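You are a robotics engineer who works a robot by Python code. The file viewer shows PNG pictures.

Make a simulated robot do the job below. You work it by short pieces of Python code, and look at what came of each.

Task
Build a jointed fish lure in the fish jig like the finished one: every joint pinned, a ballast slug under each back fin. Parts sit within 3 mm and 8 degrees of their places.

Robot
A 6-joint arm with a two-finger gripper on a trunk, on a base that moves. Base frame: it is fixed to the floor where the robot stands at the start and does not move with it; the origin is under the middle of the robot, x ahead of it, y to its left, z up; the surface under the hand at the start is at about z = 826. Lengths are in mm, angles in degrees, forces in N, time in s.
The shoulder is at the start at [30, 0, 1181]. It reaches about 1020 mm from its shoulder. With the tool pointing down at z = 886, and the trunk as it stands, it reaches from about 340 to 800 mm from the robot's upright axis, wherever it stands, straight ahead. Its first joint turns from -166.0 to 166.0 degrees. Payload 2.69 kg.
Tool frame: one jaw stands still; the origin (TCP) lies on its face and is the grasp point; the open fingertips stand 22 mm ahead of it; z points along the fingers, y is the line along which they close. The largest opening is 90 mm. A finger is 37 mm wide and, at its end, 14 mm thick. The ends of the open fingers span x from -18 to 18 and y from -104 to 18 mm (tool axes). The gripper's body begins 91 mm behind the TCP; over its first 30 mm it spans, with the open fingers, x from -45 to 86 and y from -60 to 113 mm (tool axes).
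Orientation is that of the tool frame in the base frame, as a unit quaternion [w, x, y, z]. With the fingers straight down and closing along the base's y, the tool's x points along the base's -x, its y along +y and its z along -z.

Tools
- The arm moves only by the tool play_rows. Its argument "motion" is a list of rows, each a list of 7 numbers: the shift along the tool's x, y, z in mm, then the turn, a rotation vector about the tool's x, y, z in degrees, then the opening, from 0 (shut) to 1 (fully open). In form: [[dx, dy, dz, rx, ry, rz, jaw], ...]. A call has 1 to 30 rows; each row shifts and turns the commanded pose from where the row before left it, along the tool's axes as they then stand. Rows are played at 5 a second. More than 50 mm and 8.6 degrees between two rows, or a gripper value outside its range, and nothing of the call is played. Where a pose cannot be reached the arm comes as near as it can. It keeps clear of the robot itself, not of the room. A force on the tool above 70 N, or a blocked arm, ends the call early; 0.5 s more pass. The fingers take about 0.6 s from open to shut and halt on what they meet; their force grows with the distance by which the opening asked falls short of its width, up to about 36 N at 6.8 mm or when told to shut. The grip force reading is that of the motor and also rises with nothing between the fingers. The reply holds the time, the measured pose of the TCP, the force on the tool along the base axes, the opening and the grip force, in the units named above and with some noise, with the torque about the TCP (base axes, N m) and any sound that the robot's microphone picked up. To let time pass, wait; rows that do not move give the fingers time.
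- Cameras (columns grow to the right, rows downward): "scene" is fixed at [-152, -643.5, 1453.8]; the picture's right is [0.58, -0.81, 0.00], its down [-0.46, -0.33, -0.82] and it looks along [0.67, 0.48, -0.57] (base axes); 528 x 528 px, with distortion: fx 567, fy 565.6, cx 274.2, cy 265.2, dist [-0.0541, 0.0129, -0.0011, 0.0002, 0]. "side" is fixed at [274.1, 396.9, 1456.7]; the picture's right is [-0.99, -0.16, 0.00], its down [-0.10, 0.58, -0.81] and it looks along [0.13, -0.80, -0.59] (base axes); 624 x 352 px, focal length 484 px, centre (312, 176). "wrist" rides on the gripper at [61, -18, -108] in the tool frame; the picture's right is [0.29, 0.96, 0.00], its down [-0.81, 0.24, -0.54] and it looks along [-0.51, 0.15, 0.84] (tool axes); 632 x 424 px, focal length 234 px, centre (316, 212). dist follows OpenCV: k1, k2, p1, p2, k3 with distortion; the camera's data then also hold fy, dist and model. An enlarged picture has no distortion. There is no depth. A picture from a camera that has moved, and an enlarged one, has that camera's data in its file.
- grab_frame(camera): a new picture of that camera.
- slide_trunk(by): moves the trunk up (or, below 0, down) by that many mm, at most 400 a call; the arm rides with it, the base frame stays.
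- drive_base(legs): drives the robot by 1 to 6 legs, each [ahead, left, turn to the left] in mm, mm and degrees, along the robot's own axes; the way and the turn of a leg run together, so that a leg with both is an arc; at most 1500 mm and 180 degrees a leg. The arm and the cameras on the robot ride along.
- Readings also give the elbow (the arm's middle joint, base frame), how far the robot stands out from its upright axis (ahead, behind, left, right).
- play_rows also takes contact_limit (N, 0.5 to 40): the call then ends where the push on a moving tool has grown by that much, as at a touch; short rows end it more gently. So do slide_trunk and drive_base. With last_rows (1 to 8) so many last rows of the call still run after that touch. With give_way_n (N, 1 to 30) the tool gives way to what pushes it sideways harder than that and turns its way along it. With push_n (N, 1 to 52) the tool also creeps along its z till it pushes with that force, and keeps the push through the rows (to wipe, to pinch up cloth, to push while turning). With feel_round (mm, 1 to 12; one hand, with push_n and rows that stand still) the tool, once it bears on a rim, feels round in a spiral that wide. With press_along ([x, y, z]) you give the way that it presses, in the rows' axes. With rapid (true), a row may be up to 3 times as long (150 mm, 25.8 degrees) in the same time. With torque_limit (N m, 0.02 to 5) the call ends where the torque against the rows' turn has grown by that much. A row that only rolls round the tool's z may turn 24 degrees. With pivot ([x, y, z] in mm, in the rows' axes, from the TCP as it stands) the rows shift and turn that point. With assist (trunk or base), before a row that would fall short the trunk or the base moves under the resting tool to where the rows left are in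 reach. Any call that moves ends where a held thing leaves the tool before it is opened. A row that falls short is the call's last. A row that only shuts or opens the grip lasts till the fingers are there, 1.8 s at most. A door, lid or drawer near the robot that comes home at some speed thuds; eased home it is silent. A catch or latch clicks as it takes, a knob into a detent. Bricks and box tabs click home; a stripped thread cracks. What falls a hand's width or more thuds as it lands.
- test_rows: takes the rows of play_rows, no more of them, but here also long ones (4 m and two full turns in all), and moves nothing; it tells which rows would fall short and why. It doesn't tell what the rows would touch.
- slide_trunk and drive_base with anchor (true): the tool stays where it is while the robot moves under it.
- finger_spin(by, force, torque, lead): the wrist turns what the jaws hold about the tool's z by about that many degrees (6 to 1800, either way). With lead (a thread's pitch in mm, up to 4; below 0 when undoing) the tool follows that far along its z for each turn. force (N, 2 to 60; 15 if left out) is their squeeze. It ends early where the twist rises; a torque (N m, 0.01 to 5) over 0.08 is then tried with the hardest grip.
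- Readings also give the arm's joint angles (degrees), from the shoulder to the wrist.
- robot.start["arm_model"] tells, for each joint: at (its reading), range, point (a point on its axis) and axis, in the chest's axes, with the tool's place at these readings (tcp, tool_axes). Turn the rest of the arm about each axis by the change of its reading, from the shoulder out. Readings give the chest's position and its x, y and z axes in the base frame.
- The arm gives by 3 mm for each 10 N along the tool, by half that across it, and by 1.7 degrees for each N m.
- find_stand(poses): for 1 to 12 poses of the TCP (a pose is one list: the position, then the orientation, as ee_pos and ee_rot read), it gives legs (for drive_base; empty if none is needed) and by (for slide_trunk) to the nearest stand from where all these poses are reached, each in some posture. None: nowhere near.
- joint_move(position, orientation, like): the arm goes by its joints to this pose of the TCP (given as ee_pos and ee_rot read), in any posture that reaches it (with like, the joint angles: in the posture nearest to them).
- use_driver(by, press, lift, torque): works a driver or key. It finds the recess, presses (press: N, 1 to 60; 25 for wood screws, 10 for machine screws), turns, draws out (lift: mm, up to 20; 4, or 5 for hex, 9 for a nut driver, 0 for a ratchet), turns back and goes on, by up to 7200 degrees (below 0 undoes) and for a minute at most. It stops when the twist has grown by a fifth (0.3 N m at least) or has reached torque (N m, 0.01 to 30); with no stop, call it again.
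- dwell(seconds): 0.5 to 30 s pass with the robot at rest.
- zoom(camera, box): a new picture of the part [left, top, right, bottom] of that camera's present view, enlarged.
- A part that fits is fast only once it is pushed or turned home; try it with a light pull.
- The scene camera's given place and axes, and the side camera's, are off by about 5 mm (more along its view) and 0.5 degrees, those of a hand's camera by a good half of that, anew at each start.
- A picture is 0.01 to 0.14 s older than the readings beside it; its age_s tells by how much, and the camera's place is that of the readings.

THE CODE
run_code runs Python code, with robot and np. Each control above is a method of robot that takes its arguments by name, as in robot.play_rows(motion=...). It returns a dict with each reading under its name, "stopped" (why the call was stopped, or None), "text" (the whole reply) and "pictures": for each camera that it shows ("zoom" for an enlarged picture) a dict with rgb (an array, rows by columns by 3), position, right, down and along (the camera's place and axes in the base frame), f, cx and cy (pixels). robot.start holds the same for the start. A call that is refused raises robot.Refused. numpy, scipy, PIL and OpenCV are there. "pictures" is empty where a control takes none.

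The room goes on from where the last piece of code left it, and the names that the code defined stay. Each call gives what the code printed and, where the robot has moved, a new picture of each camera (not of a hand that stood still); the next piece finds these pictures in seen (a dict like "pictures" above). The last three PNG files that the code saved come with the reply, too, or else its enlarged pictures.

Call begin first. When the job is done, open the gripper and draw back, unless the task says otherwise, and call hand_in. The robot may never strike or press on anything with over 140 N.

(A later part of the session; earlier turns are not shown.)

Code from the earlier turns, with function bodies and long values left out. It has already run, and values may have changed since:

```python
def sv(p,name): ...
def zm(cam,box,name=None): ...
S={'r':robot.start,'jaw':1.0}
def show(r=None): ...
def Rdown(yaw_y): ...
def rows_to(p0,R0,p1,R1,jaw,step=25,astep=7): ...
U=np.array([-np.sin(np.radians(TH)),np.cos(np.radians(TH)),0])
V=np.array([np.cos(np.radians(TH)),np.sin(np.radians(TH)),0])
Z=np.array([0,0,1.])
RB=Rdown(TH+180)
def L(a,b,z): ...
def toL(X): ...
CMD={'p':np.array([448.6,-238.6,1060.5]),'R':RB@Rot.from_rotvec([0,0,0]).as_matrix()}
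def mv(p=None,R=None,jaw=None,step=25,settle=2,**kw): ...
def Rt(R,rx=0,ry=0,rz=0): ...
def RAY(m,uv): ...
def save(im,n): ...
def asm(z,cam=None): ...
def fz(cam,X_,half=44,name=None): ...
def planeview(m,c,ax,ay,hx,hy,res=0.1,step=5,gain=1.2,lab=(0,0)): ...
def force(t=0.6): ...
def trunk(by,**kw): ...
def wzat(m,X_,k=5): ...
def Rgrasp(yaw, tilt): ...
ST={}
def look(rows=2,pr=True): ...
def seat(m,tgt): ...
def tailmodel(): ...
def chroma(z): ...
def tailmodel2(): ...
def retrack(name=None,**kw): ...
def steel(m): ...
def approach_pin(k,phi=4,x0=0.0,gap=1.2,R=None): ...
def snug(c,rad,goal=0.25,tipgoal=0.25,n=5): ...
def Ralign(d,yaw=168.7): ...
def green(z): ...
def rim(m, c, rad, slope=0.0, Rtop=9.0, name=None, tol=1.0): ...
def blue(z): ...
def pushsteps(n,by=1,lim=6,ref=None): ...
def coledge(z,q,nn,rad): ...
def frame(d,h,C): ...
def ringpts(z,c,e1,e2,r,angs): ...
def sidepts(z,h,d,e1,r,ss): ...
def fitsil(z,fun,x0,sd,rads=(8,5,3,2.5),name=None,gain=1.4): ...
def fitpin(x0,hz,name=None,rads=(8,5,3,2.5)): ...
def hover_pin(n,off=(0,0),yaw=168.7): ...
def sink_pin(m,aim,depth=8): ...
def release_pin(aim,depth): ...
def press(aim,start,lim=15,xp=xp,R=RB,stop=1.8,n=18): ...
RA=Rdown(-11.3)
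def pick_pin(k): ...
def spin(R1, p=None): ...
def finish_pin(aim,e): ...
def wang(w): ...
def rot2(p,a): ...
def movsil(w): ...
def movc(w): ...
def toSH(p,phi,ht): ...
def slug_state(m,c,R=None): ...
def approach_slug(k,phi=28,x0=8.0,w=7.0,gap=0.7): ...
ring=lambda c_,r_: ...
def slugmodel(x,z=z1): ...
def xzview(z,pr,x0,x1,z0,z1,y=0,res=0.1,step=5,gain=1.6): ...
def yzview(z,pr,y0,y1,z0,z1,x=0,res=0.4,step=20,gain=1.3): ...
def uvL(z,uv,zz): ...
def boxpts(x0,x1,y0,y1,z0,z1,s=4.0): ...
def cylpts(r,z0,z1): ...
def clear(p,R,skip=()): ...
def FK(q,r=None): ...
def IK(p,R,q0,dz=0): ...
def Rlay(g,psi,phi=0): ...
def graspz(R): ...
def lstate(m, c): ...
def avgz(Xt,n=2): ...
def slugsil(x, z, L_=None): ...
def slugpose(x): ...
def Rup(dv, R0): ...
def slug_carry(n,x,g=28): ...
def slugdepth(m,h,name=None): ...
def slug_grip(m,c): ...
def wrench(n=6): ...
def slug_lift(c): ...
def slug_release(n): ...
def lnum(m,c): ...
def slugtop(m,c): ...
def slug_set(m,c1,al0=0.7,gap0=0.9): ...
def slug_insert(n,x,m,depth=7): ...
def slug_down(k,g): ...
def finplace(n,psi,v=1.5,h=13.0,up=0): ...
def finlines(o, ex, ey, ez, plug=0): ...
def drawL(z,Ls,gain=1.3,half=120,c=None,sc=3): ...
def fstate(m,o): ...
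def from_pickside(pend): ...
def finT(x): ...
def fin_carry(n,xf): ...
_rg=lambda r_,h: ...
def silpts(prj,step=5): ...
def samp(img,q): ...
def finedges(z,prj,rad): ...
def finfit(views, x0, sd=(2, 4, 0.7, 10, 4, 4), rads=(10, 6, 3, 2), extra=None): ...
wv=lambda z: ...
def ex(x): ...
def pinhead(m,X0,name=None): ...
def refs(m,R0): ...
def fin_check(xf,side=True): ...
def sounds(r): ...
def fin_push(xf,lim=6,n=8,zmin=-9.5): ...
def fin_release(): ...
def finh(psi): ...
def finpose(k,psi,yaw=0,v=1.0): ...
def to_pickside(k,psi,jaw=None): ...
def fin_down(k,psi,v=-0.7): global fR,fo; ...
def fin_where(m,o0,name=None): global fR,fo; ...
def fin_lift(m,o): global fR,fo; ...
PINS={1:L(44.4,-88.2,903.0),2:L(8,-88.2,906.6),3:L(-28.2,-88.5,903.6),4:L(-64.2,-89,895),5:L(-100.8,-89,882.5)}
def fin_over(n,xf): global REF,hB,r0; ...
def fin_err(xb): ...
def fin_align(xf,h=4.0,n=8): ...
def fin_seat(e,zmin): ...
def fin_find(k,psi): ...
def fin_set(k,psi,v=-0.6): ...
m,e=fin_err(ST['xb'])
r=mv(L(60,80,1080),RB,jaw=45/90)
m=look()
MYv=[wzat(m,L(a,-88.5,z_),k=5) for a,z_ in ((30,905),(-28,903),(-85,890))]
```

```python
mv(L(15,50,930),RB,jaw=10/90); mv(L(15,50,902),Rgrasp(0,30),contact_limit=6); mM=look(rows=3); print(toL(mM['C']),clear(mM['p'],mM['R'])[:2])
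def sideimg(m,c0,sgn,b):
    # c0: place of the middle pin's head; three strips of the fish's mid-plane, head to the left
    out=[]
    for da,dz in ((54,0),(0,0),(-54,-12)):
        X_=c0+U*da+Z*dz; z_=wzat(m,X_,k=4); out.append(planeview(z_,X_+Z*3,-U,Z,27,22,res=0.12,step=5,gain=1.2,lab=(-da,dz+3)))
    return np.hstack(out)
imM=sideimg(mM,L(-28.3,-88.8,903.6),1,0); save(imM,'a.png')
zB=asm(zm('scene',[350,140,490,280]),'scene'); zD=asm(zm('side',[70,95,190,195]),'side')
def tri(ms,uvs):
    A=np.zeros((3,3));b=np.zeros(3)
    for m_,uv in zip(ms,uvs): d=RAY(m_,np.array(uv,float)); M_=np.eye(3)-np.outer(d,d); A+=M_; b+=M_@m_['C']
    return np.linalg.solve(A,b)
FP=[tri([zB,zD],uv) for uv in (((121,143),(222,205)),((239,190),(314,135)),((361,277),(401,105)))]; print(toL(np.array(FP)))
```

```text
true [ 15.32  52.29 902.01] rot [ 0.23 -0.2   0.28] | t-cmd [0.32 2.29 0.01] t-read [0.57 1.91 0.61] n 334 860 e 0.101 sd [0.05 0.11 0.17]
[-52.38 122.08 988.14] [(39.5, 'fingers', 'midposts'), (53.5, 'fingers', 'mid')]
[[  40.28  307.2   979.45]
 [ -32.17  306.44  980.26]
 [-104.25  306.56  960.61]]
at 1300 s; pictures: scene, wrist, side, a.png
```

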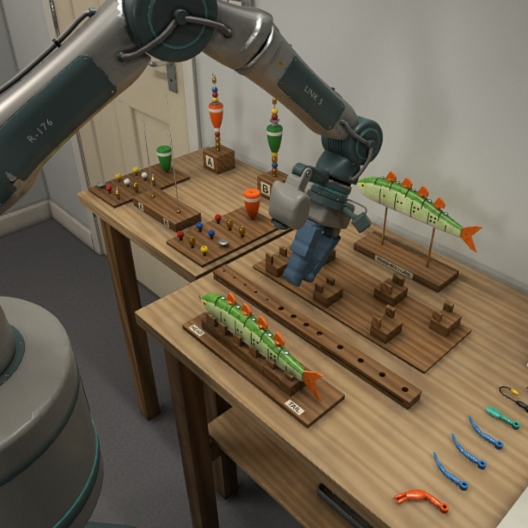

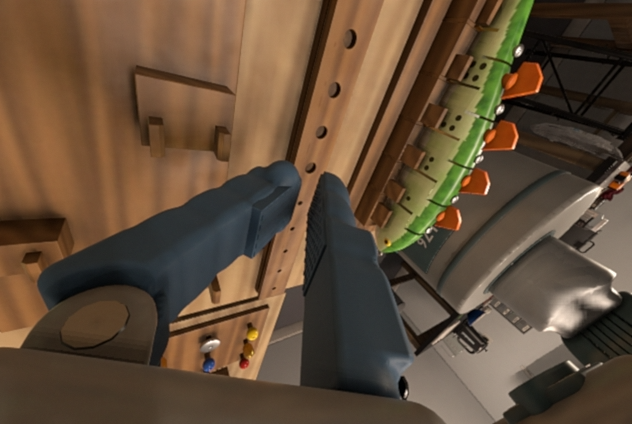

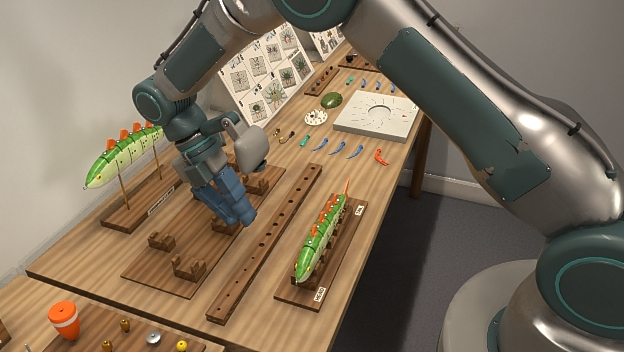

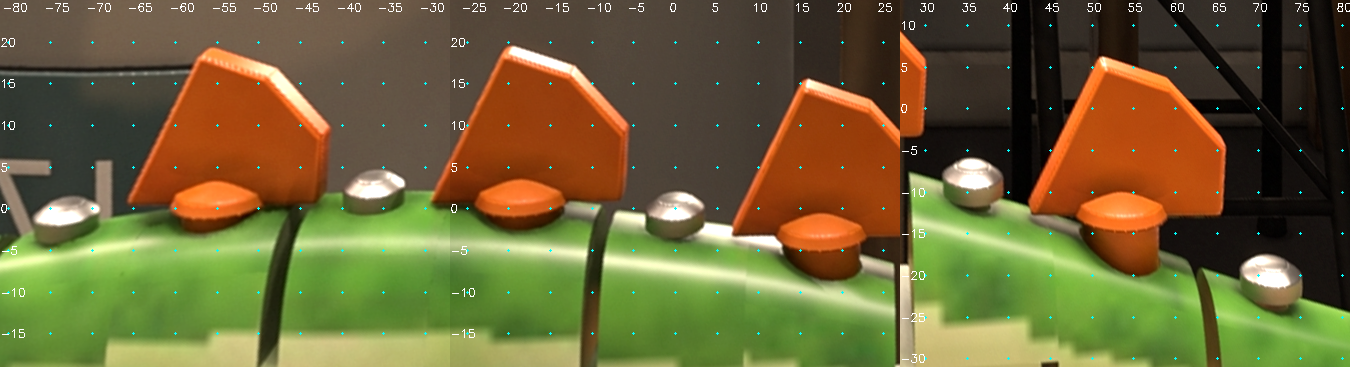

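```python
mv(L(15,50,960),RB,settle=0); mv(L(-30,100,1030),RB,settle=0); spin(RA,L(-121,130,1030))
Rm=Rt(RA,rx=-30); p=L(-121,165,978); print(clear(p,Rm)[:2]); print(robot.test_rows(motion=rows_to(CMD['p'],CMD['R'],p,Rm,0.1,step=50))['text'])
r=mv(p,Rm,contact_limit=6); print(r['joint angles']); mF=look(rows=3); print(toL(mF['C']))
imF=sideimg(mF,FP[1],1,0); save(np.vstack([imM,imF]),'a.png')
```

```text
[(82.7, 'unit', 'lure'), (110.9, 'fingers', 'lure')]
every row is in reach
[39.8, 35.8, 0.0, 97.4, 36.2, 24.0, 31.1]
true [-119.72  163.61  978.14] rot [0.   0.03 0.04] | t-cmd [ 1.28 -1.39  0.14] t-read [ 0.48 -1.71 -0.26] n 164 346 e 0.101 sd [0.11 0.22 0.07]
[ -52.52   93.09 1064.07]
at 1313 s; pictures: scene, wrist, side, a.png
```

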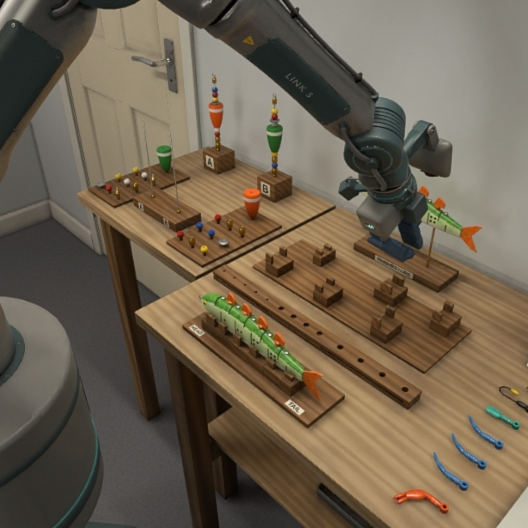

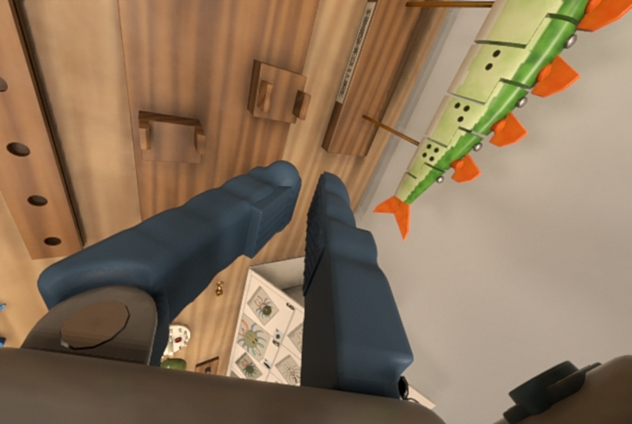

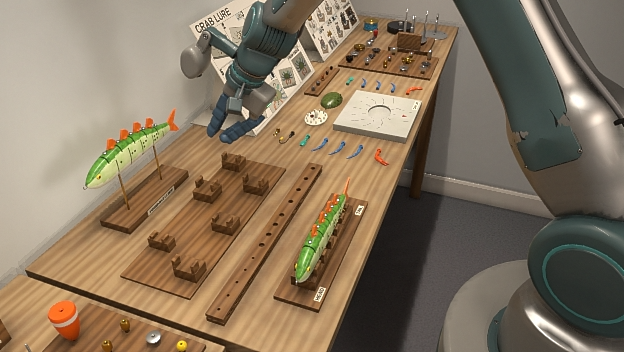

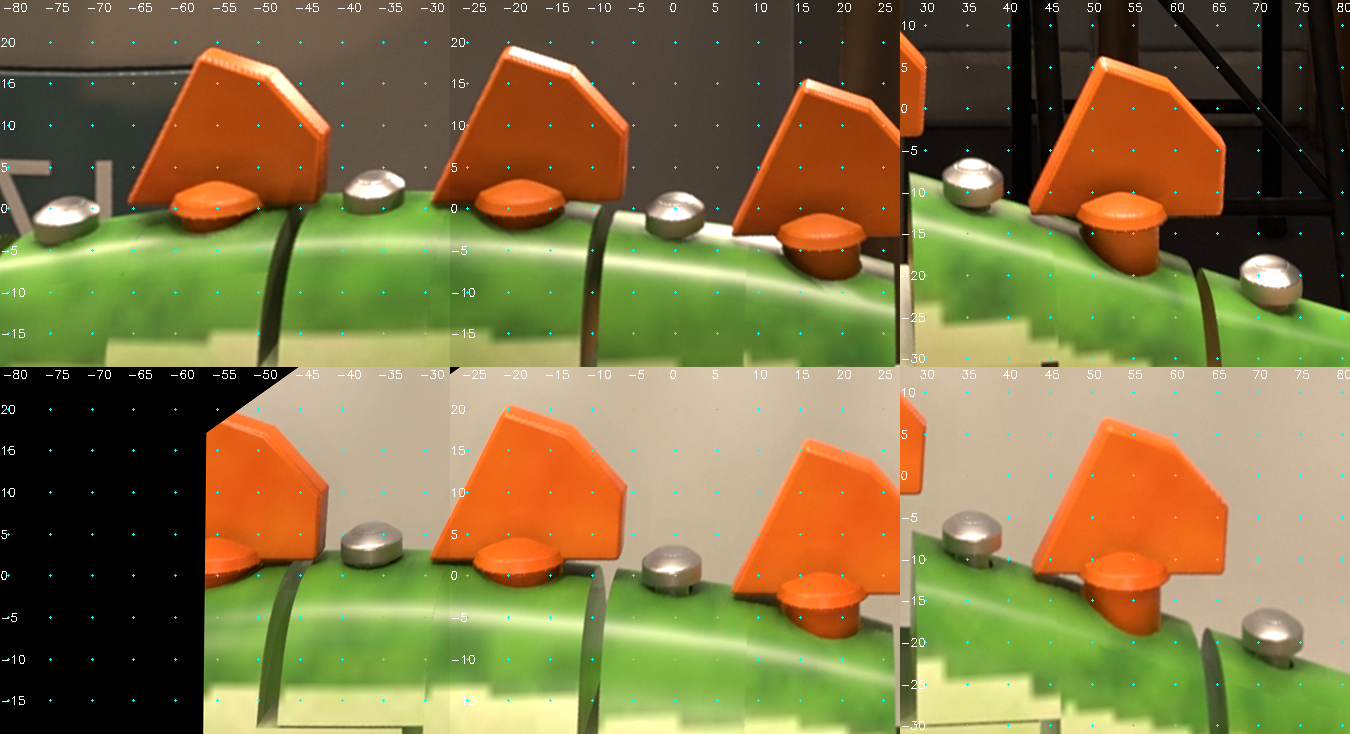

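```python
mv(L(-121,130,1030),RA,settle=0); spin(RB,L(0,60,1030)); ims=[]
for a in (100,20,-60):
    mv(L(a,-106,1000),RB,jaw=70/90); m=look(pr=False); ac=toL(m['C'])[0]; print('cam',toL(m['C']),m['nin'])
    zc={100:903,20:900,-60:880}[a]; a0={100:55,20:-32,-60:-120}[a]; z_=wzat(m,L(a0,-88.5,zc),k=2.5)
    ims.append(planeview(z_,L(a0,-88.5,zc),-U,V,55,28,res=0.12,step=10,gain=1.3,lab=(-a0,-88.5)))
    for n in {100:(1,2),20:(3,4),-60:(5,)}[a]: c_,rad,e_=pinhead(m,PINS[n]-Z*0.8); print('  pin',n,toL(c_),round(rad,2))
save(np.vstack(ims),'a.png')
```

```text
cam [  31.77  -86.87 1108.64] 404
  pin 1 [ 44.26 -87.73 902.2 ] 3.64
  pin 2 [  7.44 -87.67 905.8 ] 3.59
cam [ -47.52  -88.6  1108.83] 348
  pin 3 [-28.21 -88.44 902.8 ] 3.63
  pin 4 [-64.   -88.42 894.2 ] 3.65
cam [-128.26  -87.9  1109.76] 411
  pin 5 [-99.48 -88.76 881.7 ] 3.66
at 1326 s; pictures: scene, wrist, side, a.png
```

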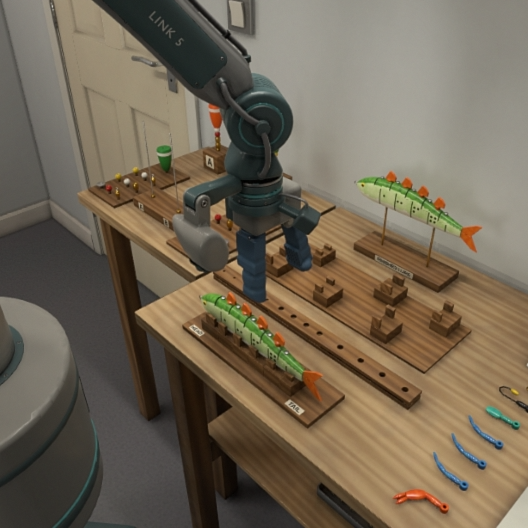

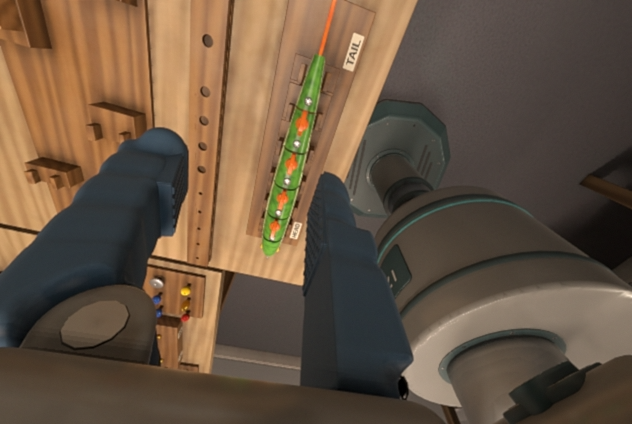

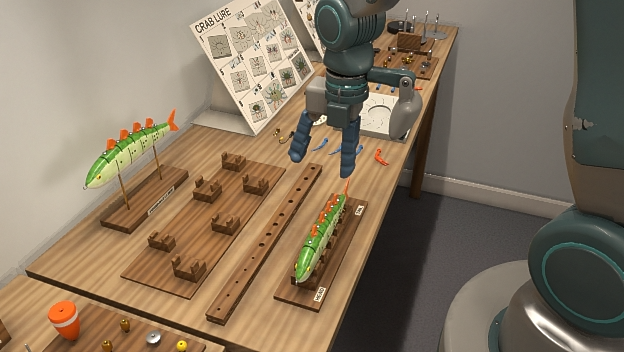

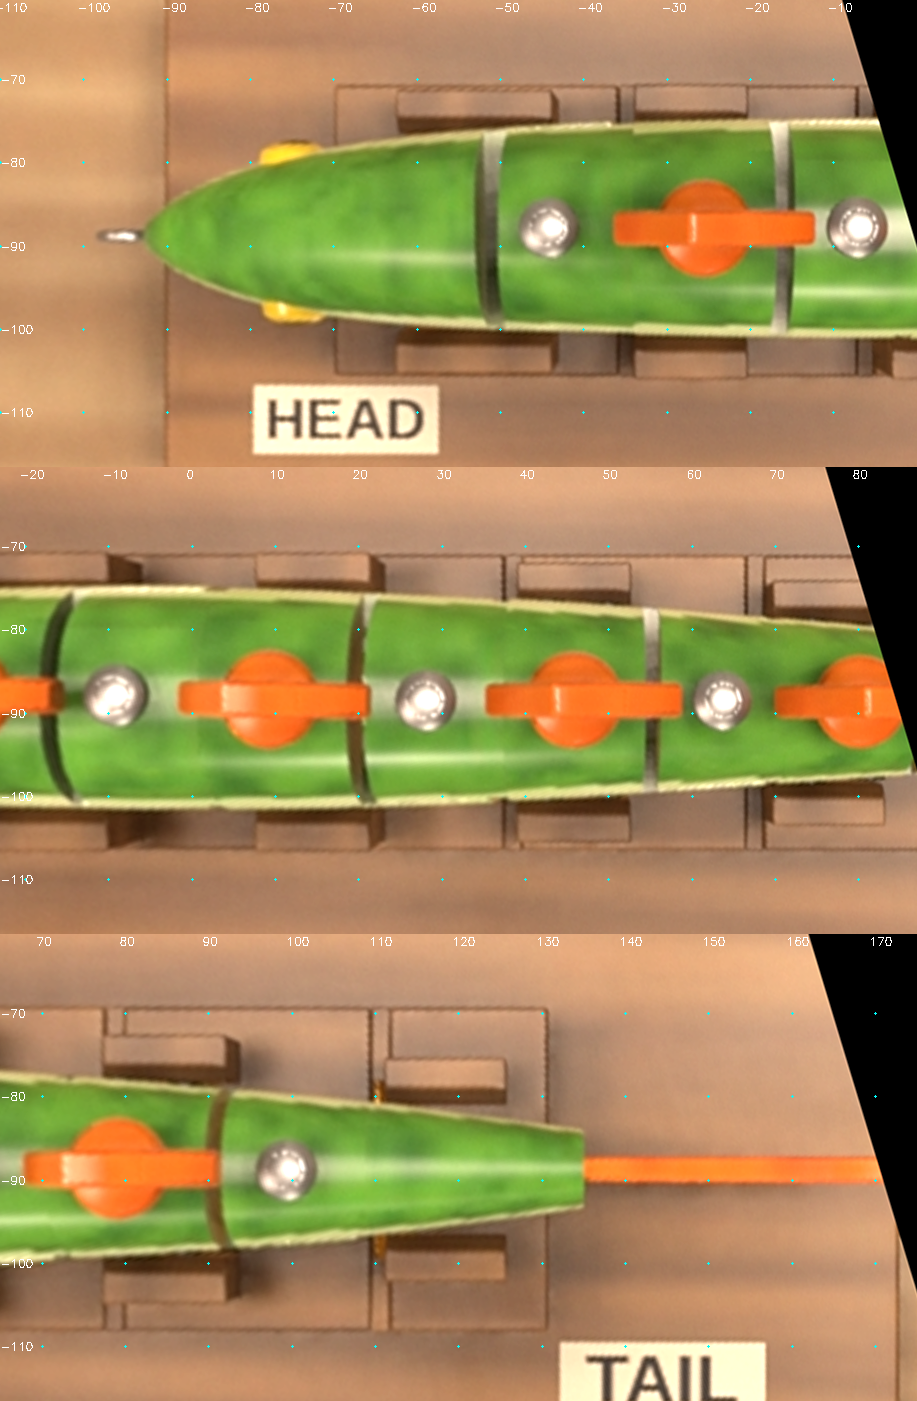

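```python
mv(CMD['p']+Z*90,jaw=1.0,settle=0); r=mv(np.array([430.,-60,1120]),Rdown(120),jaw=1.0); force(2); show(); print(sounds(S['r']))
a=[robot.start['pictures'][c_]['rgb'] for c_ in ('scene','side')]; b=[robot.grab_frame(camera=c_)['pictures'][c_]['rgb'] for c_ in ('scene','side')]
save(np.hstack([a[0],b[0]]),'a.png'); save(np.hstack([a[1],b[1]]),'b.png'); fz('scene',L(-30,-88,885),half=72,name='c.png');
```

```text
t 1332.1 p [ 430.2  -60.3 1118.6] z [0.0068, -0.0023, -1.0] yaw_y 120.27 F [-0.5, -0.5, 0.0] T [-0.01, 0.03, 0.0] w 89.4 g 0.1 stop None
[]
at 1332 s; pictures: scene, wrist, side, a.png, b.png, c.png
```

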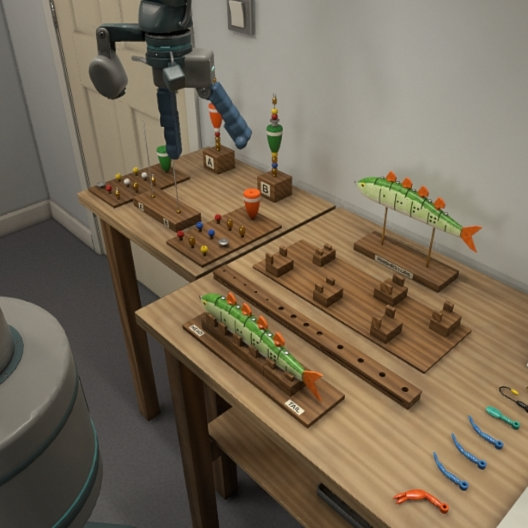

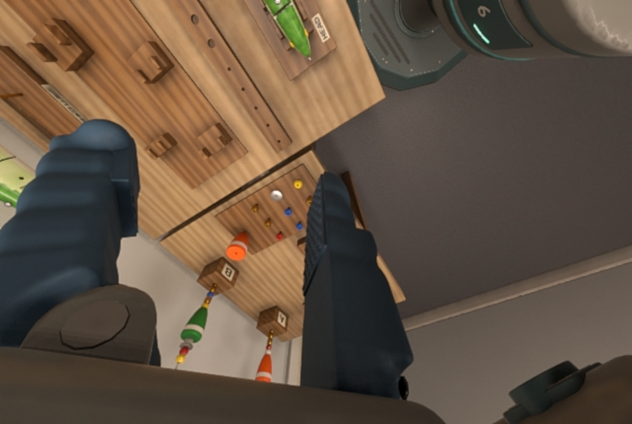

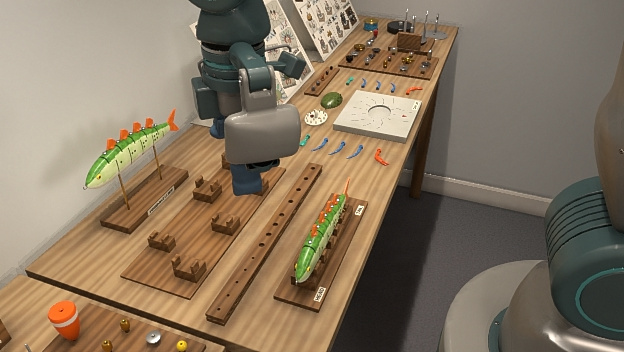

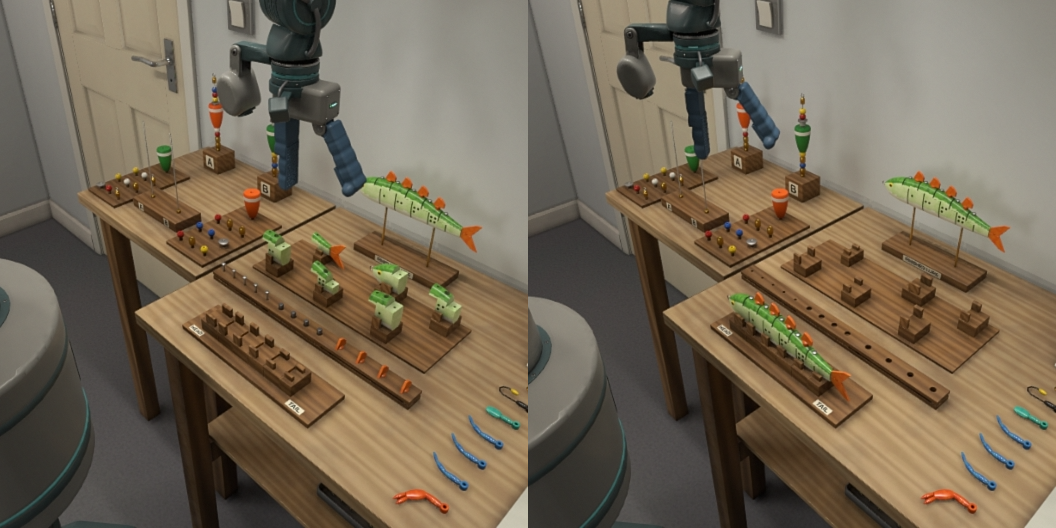

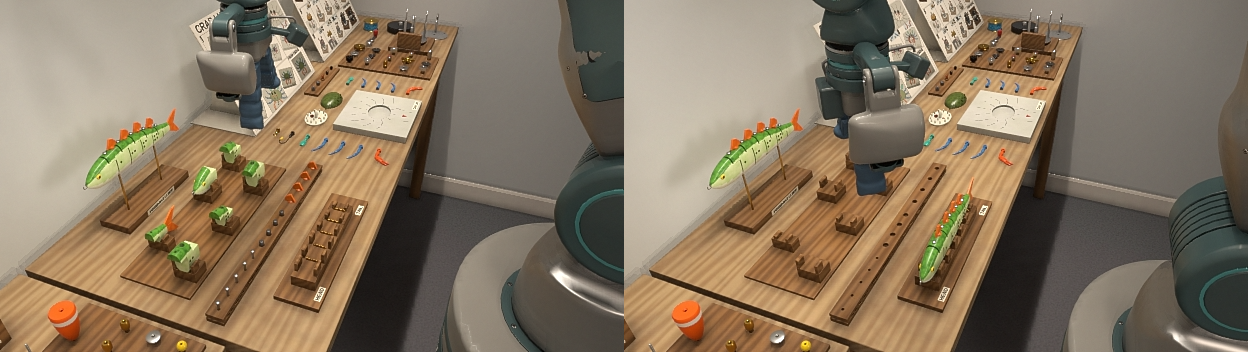

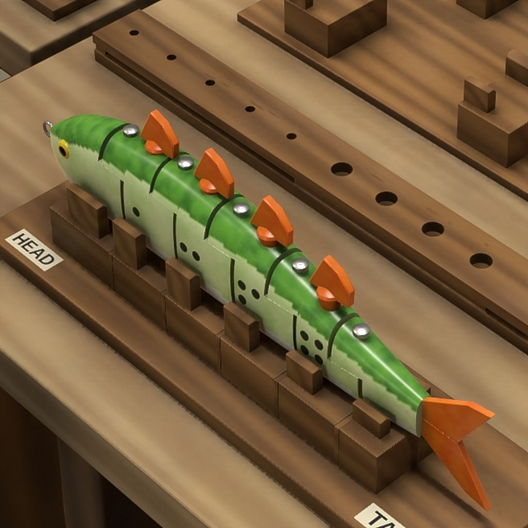

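Request:
hand_in()

```text
Handed in.
```

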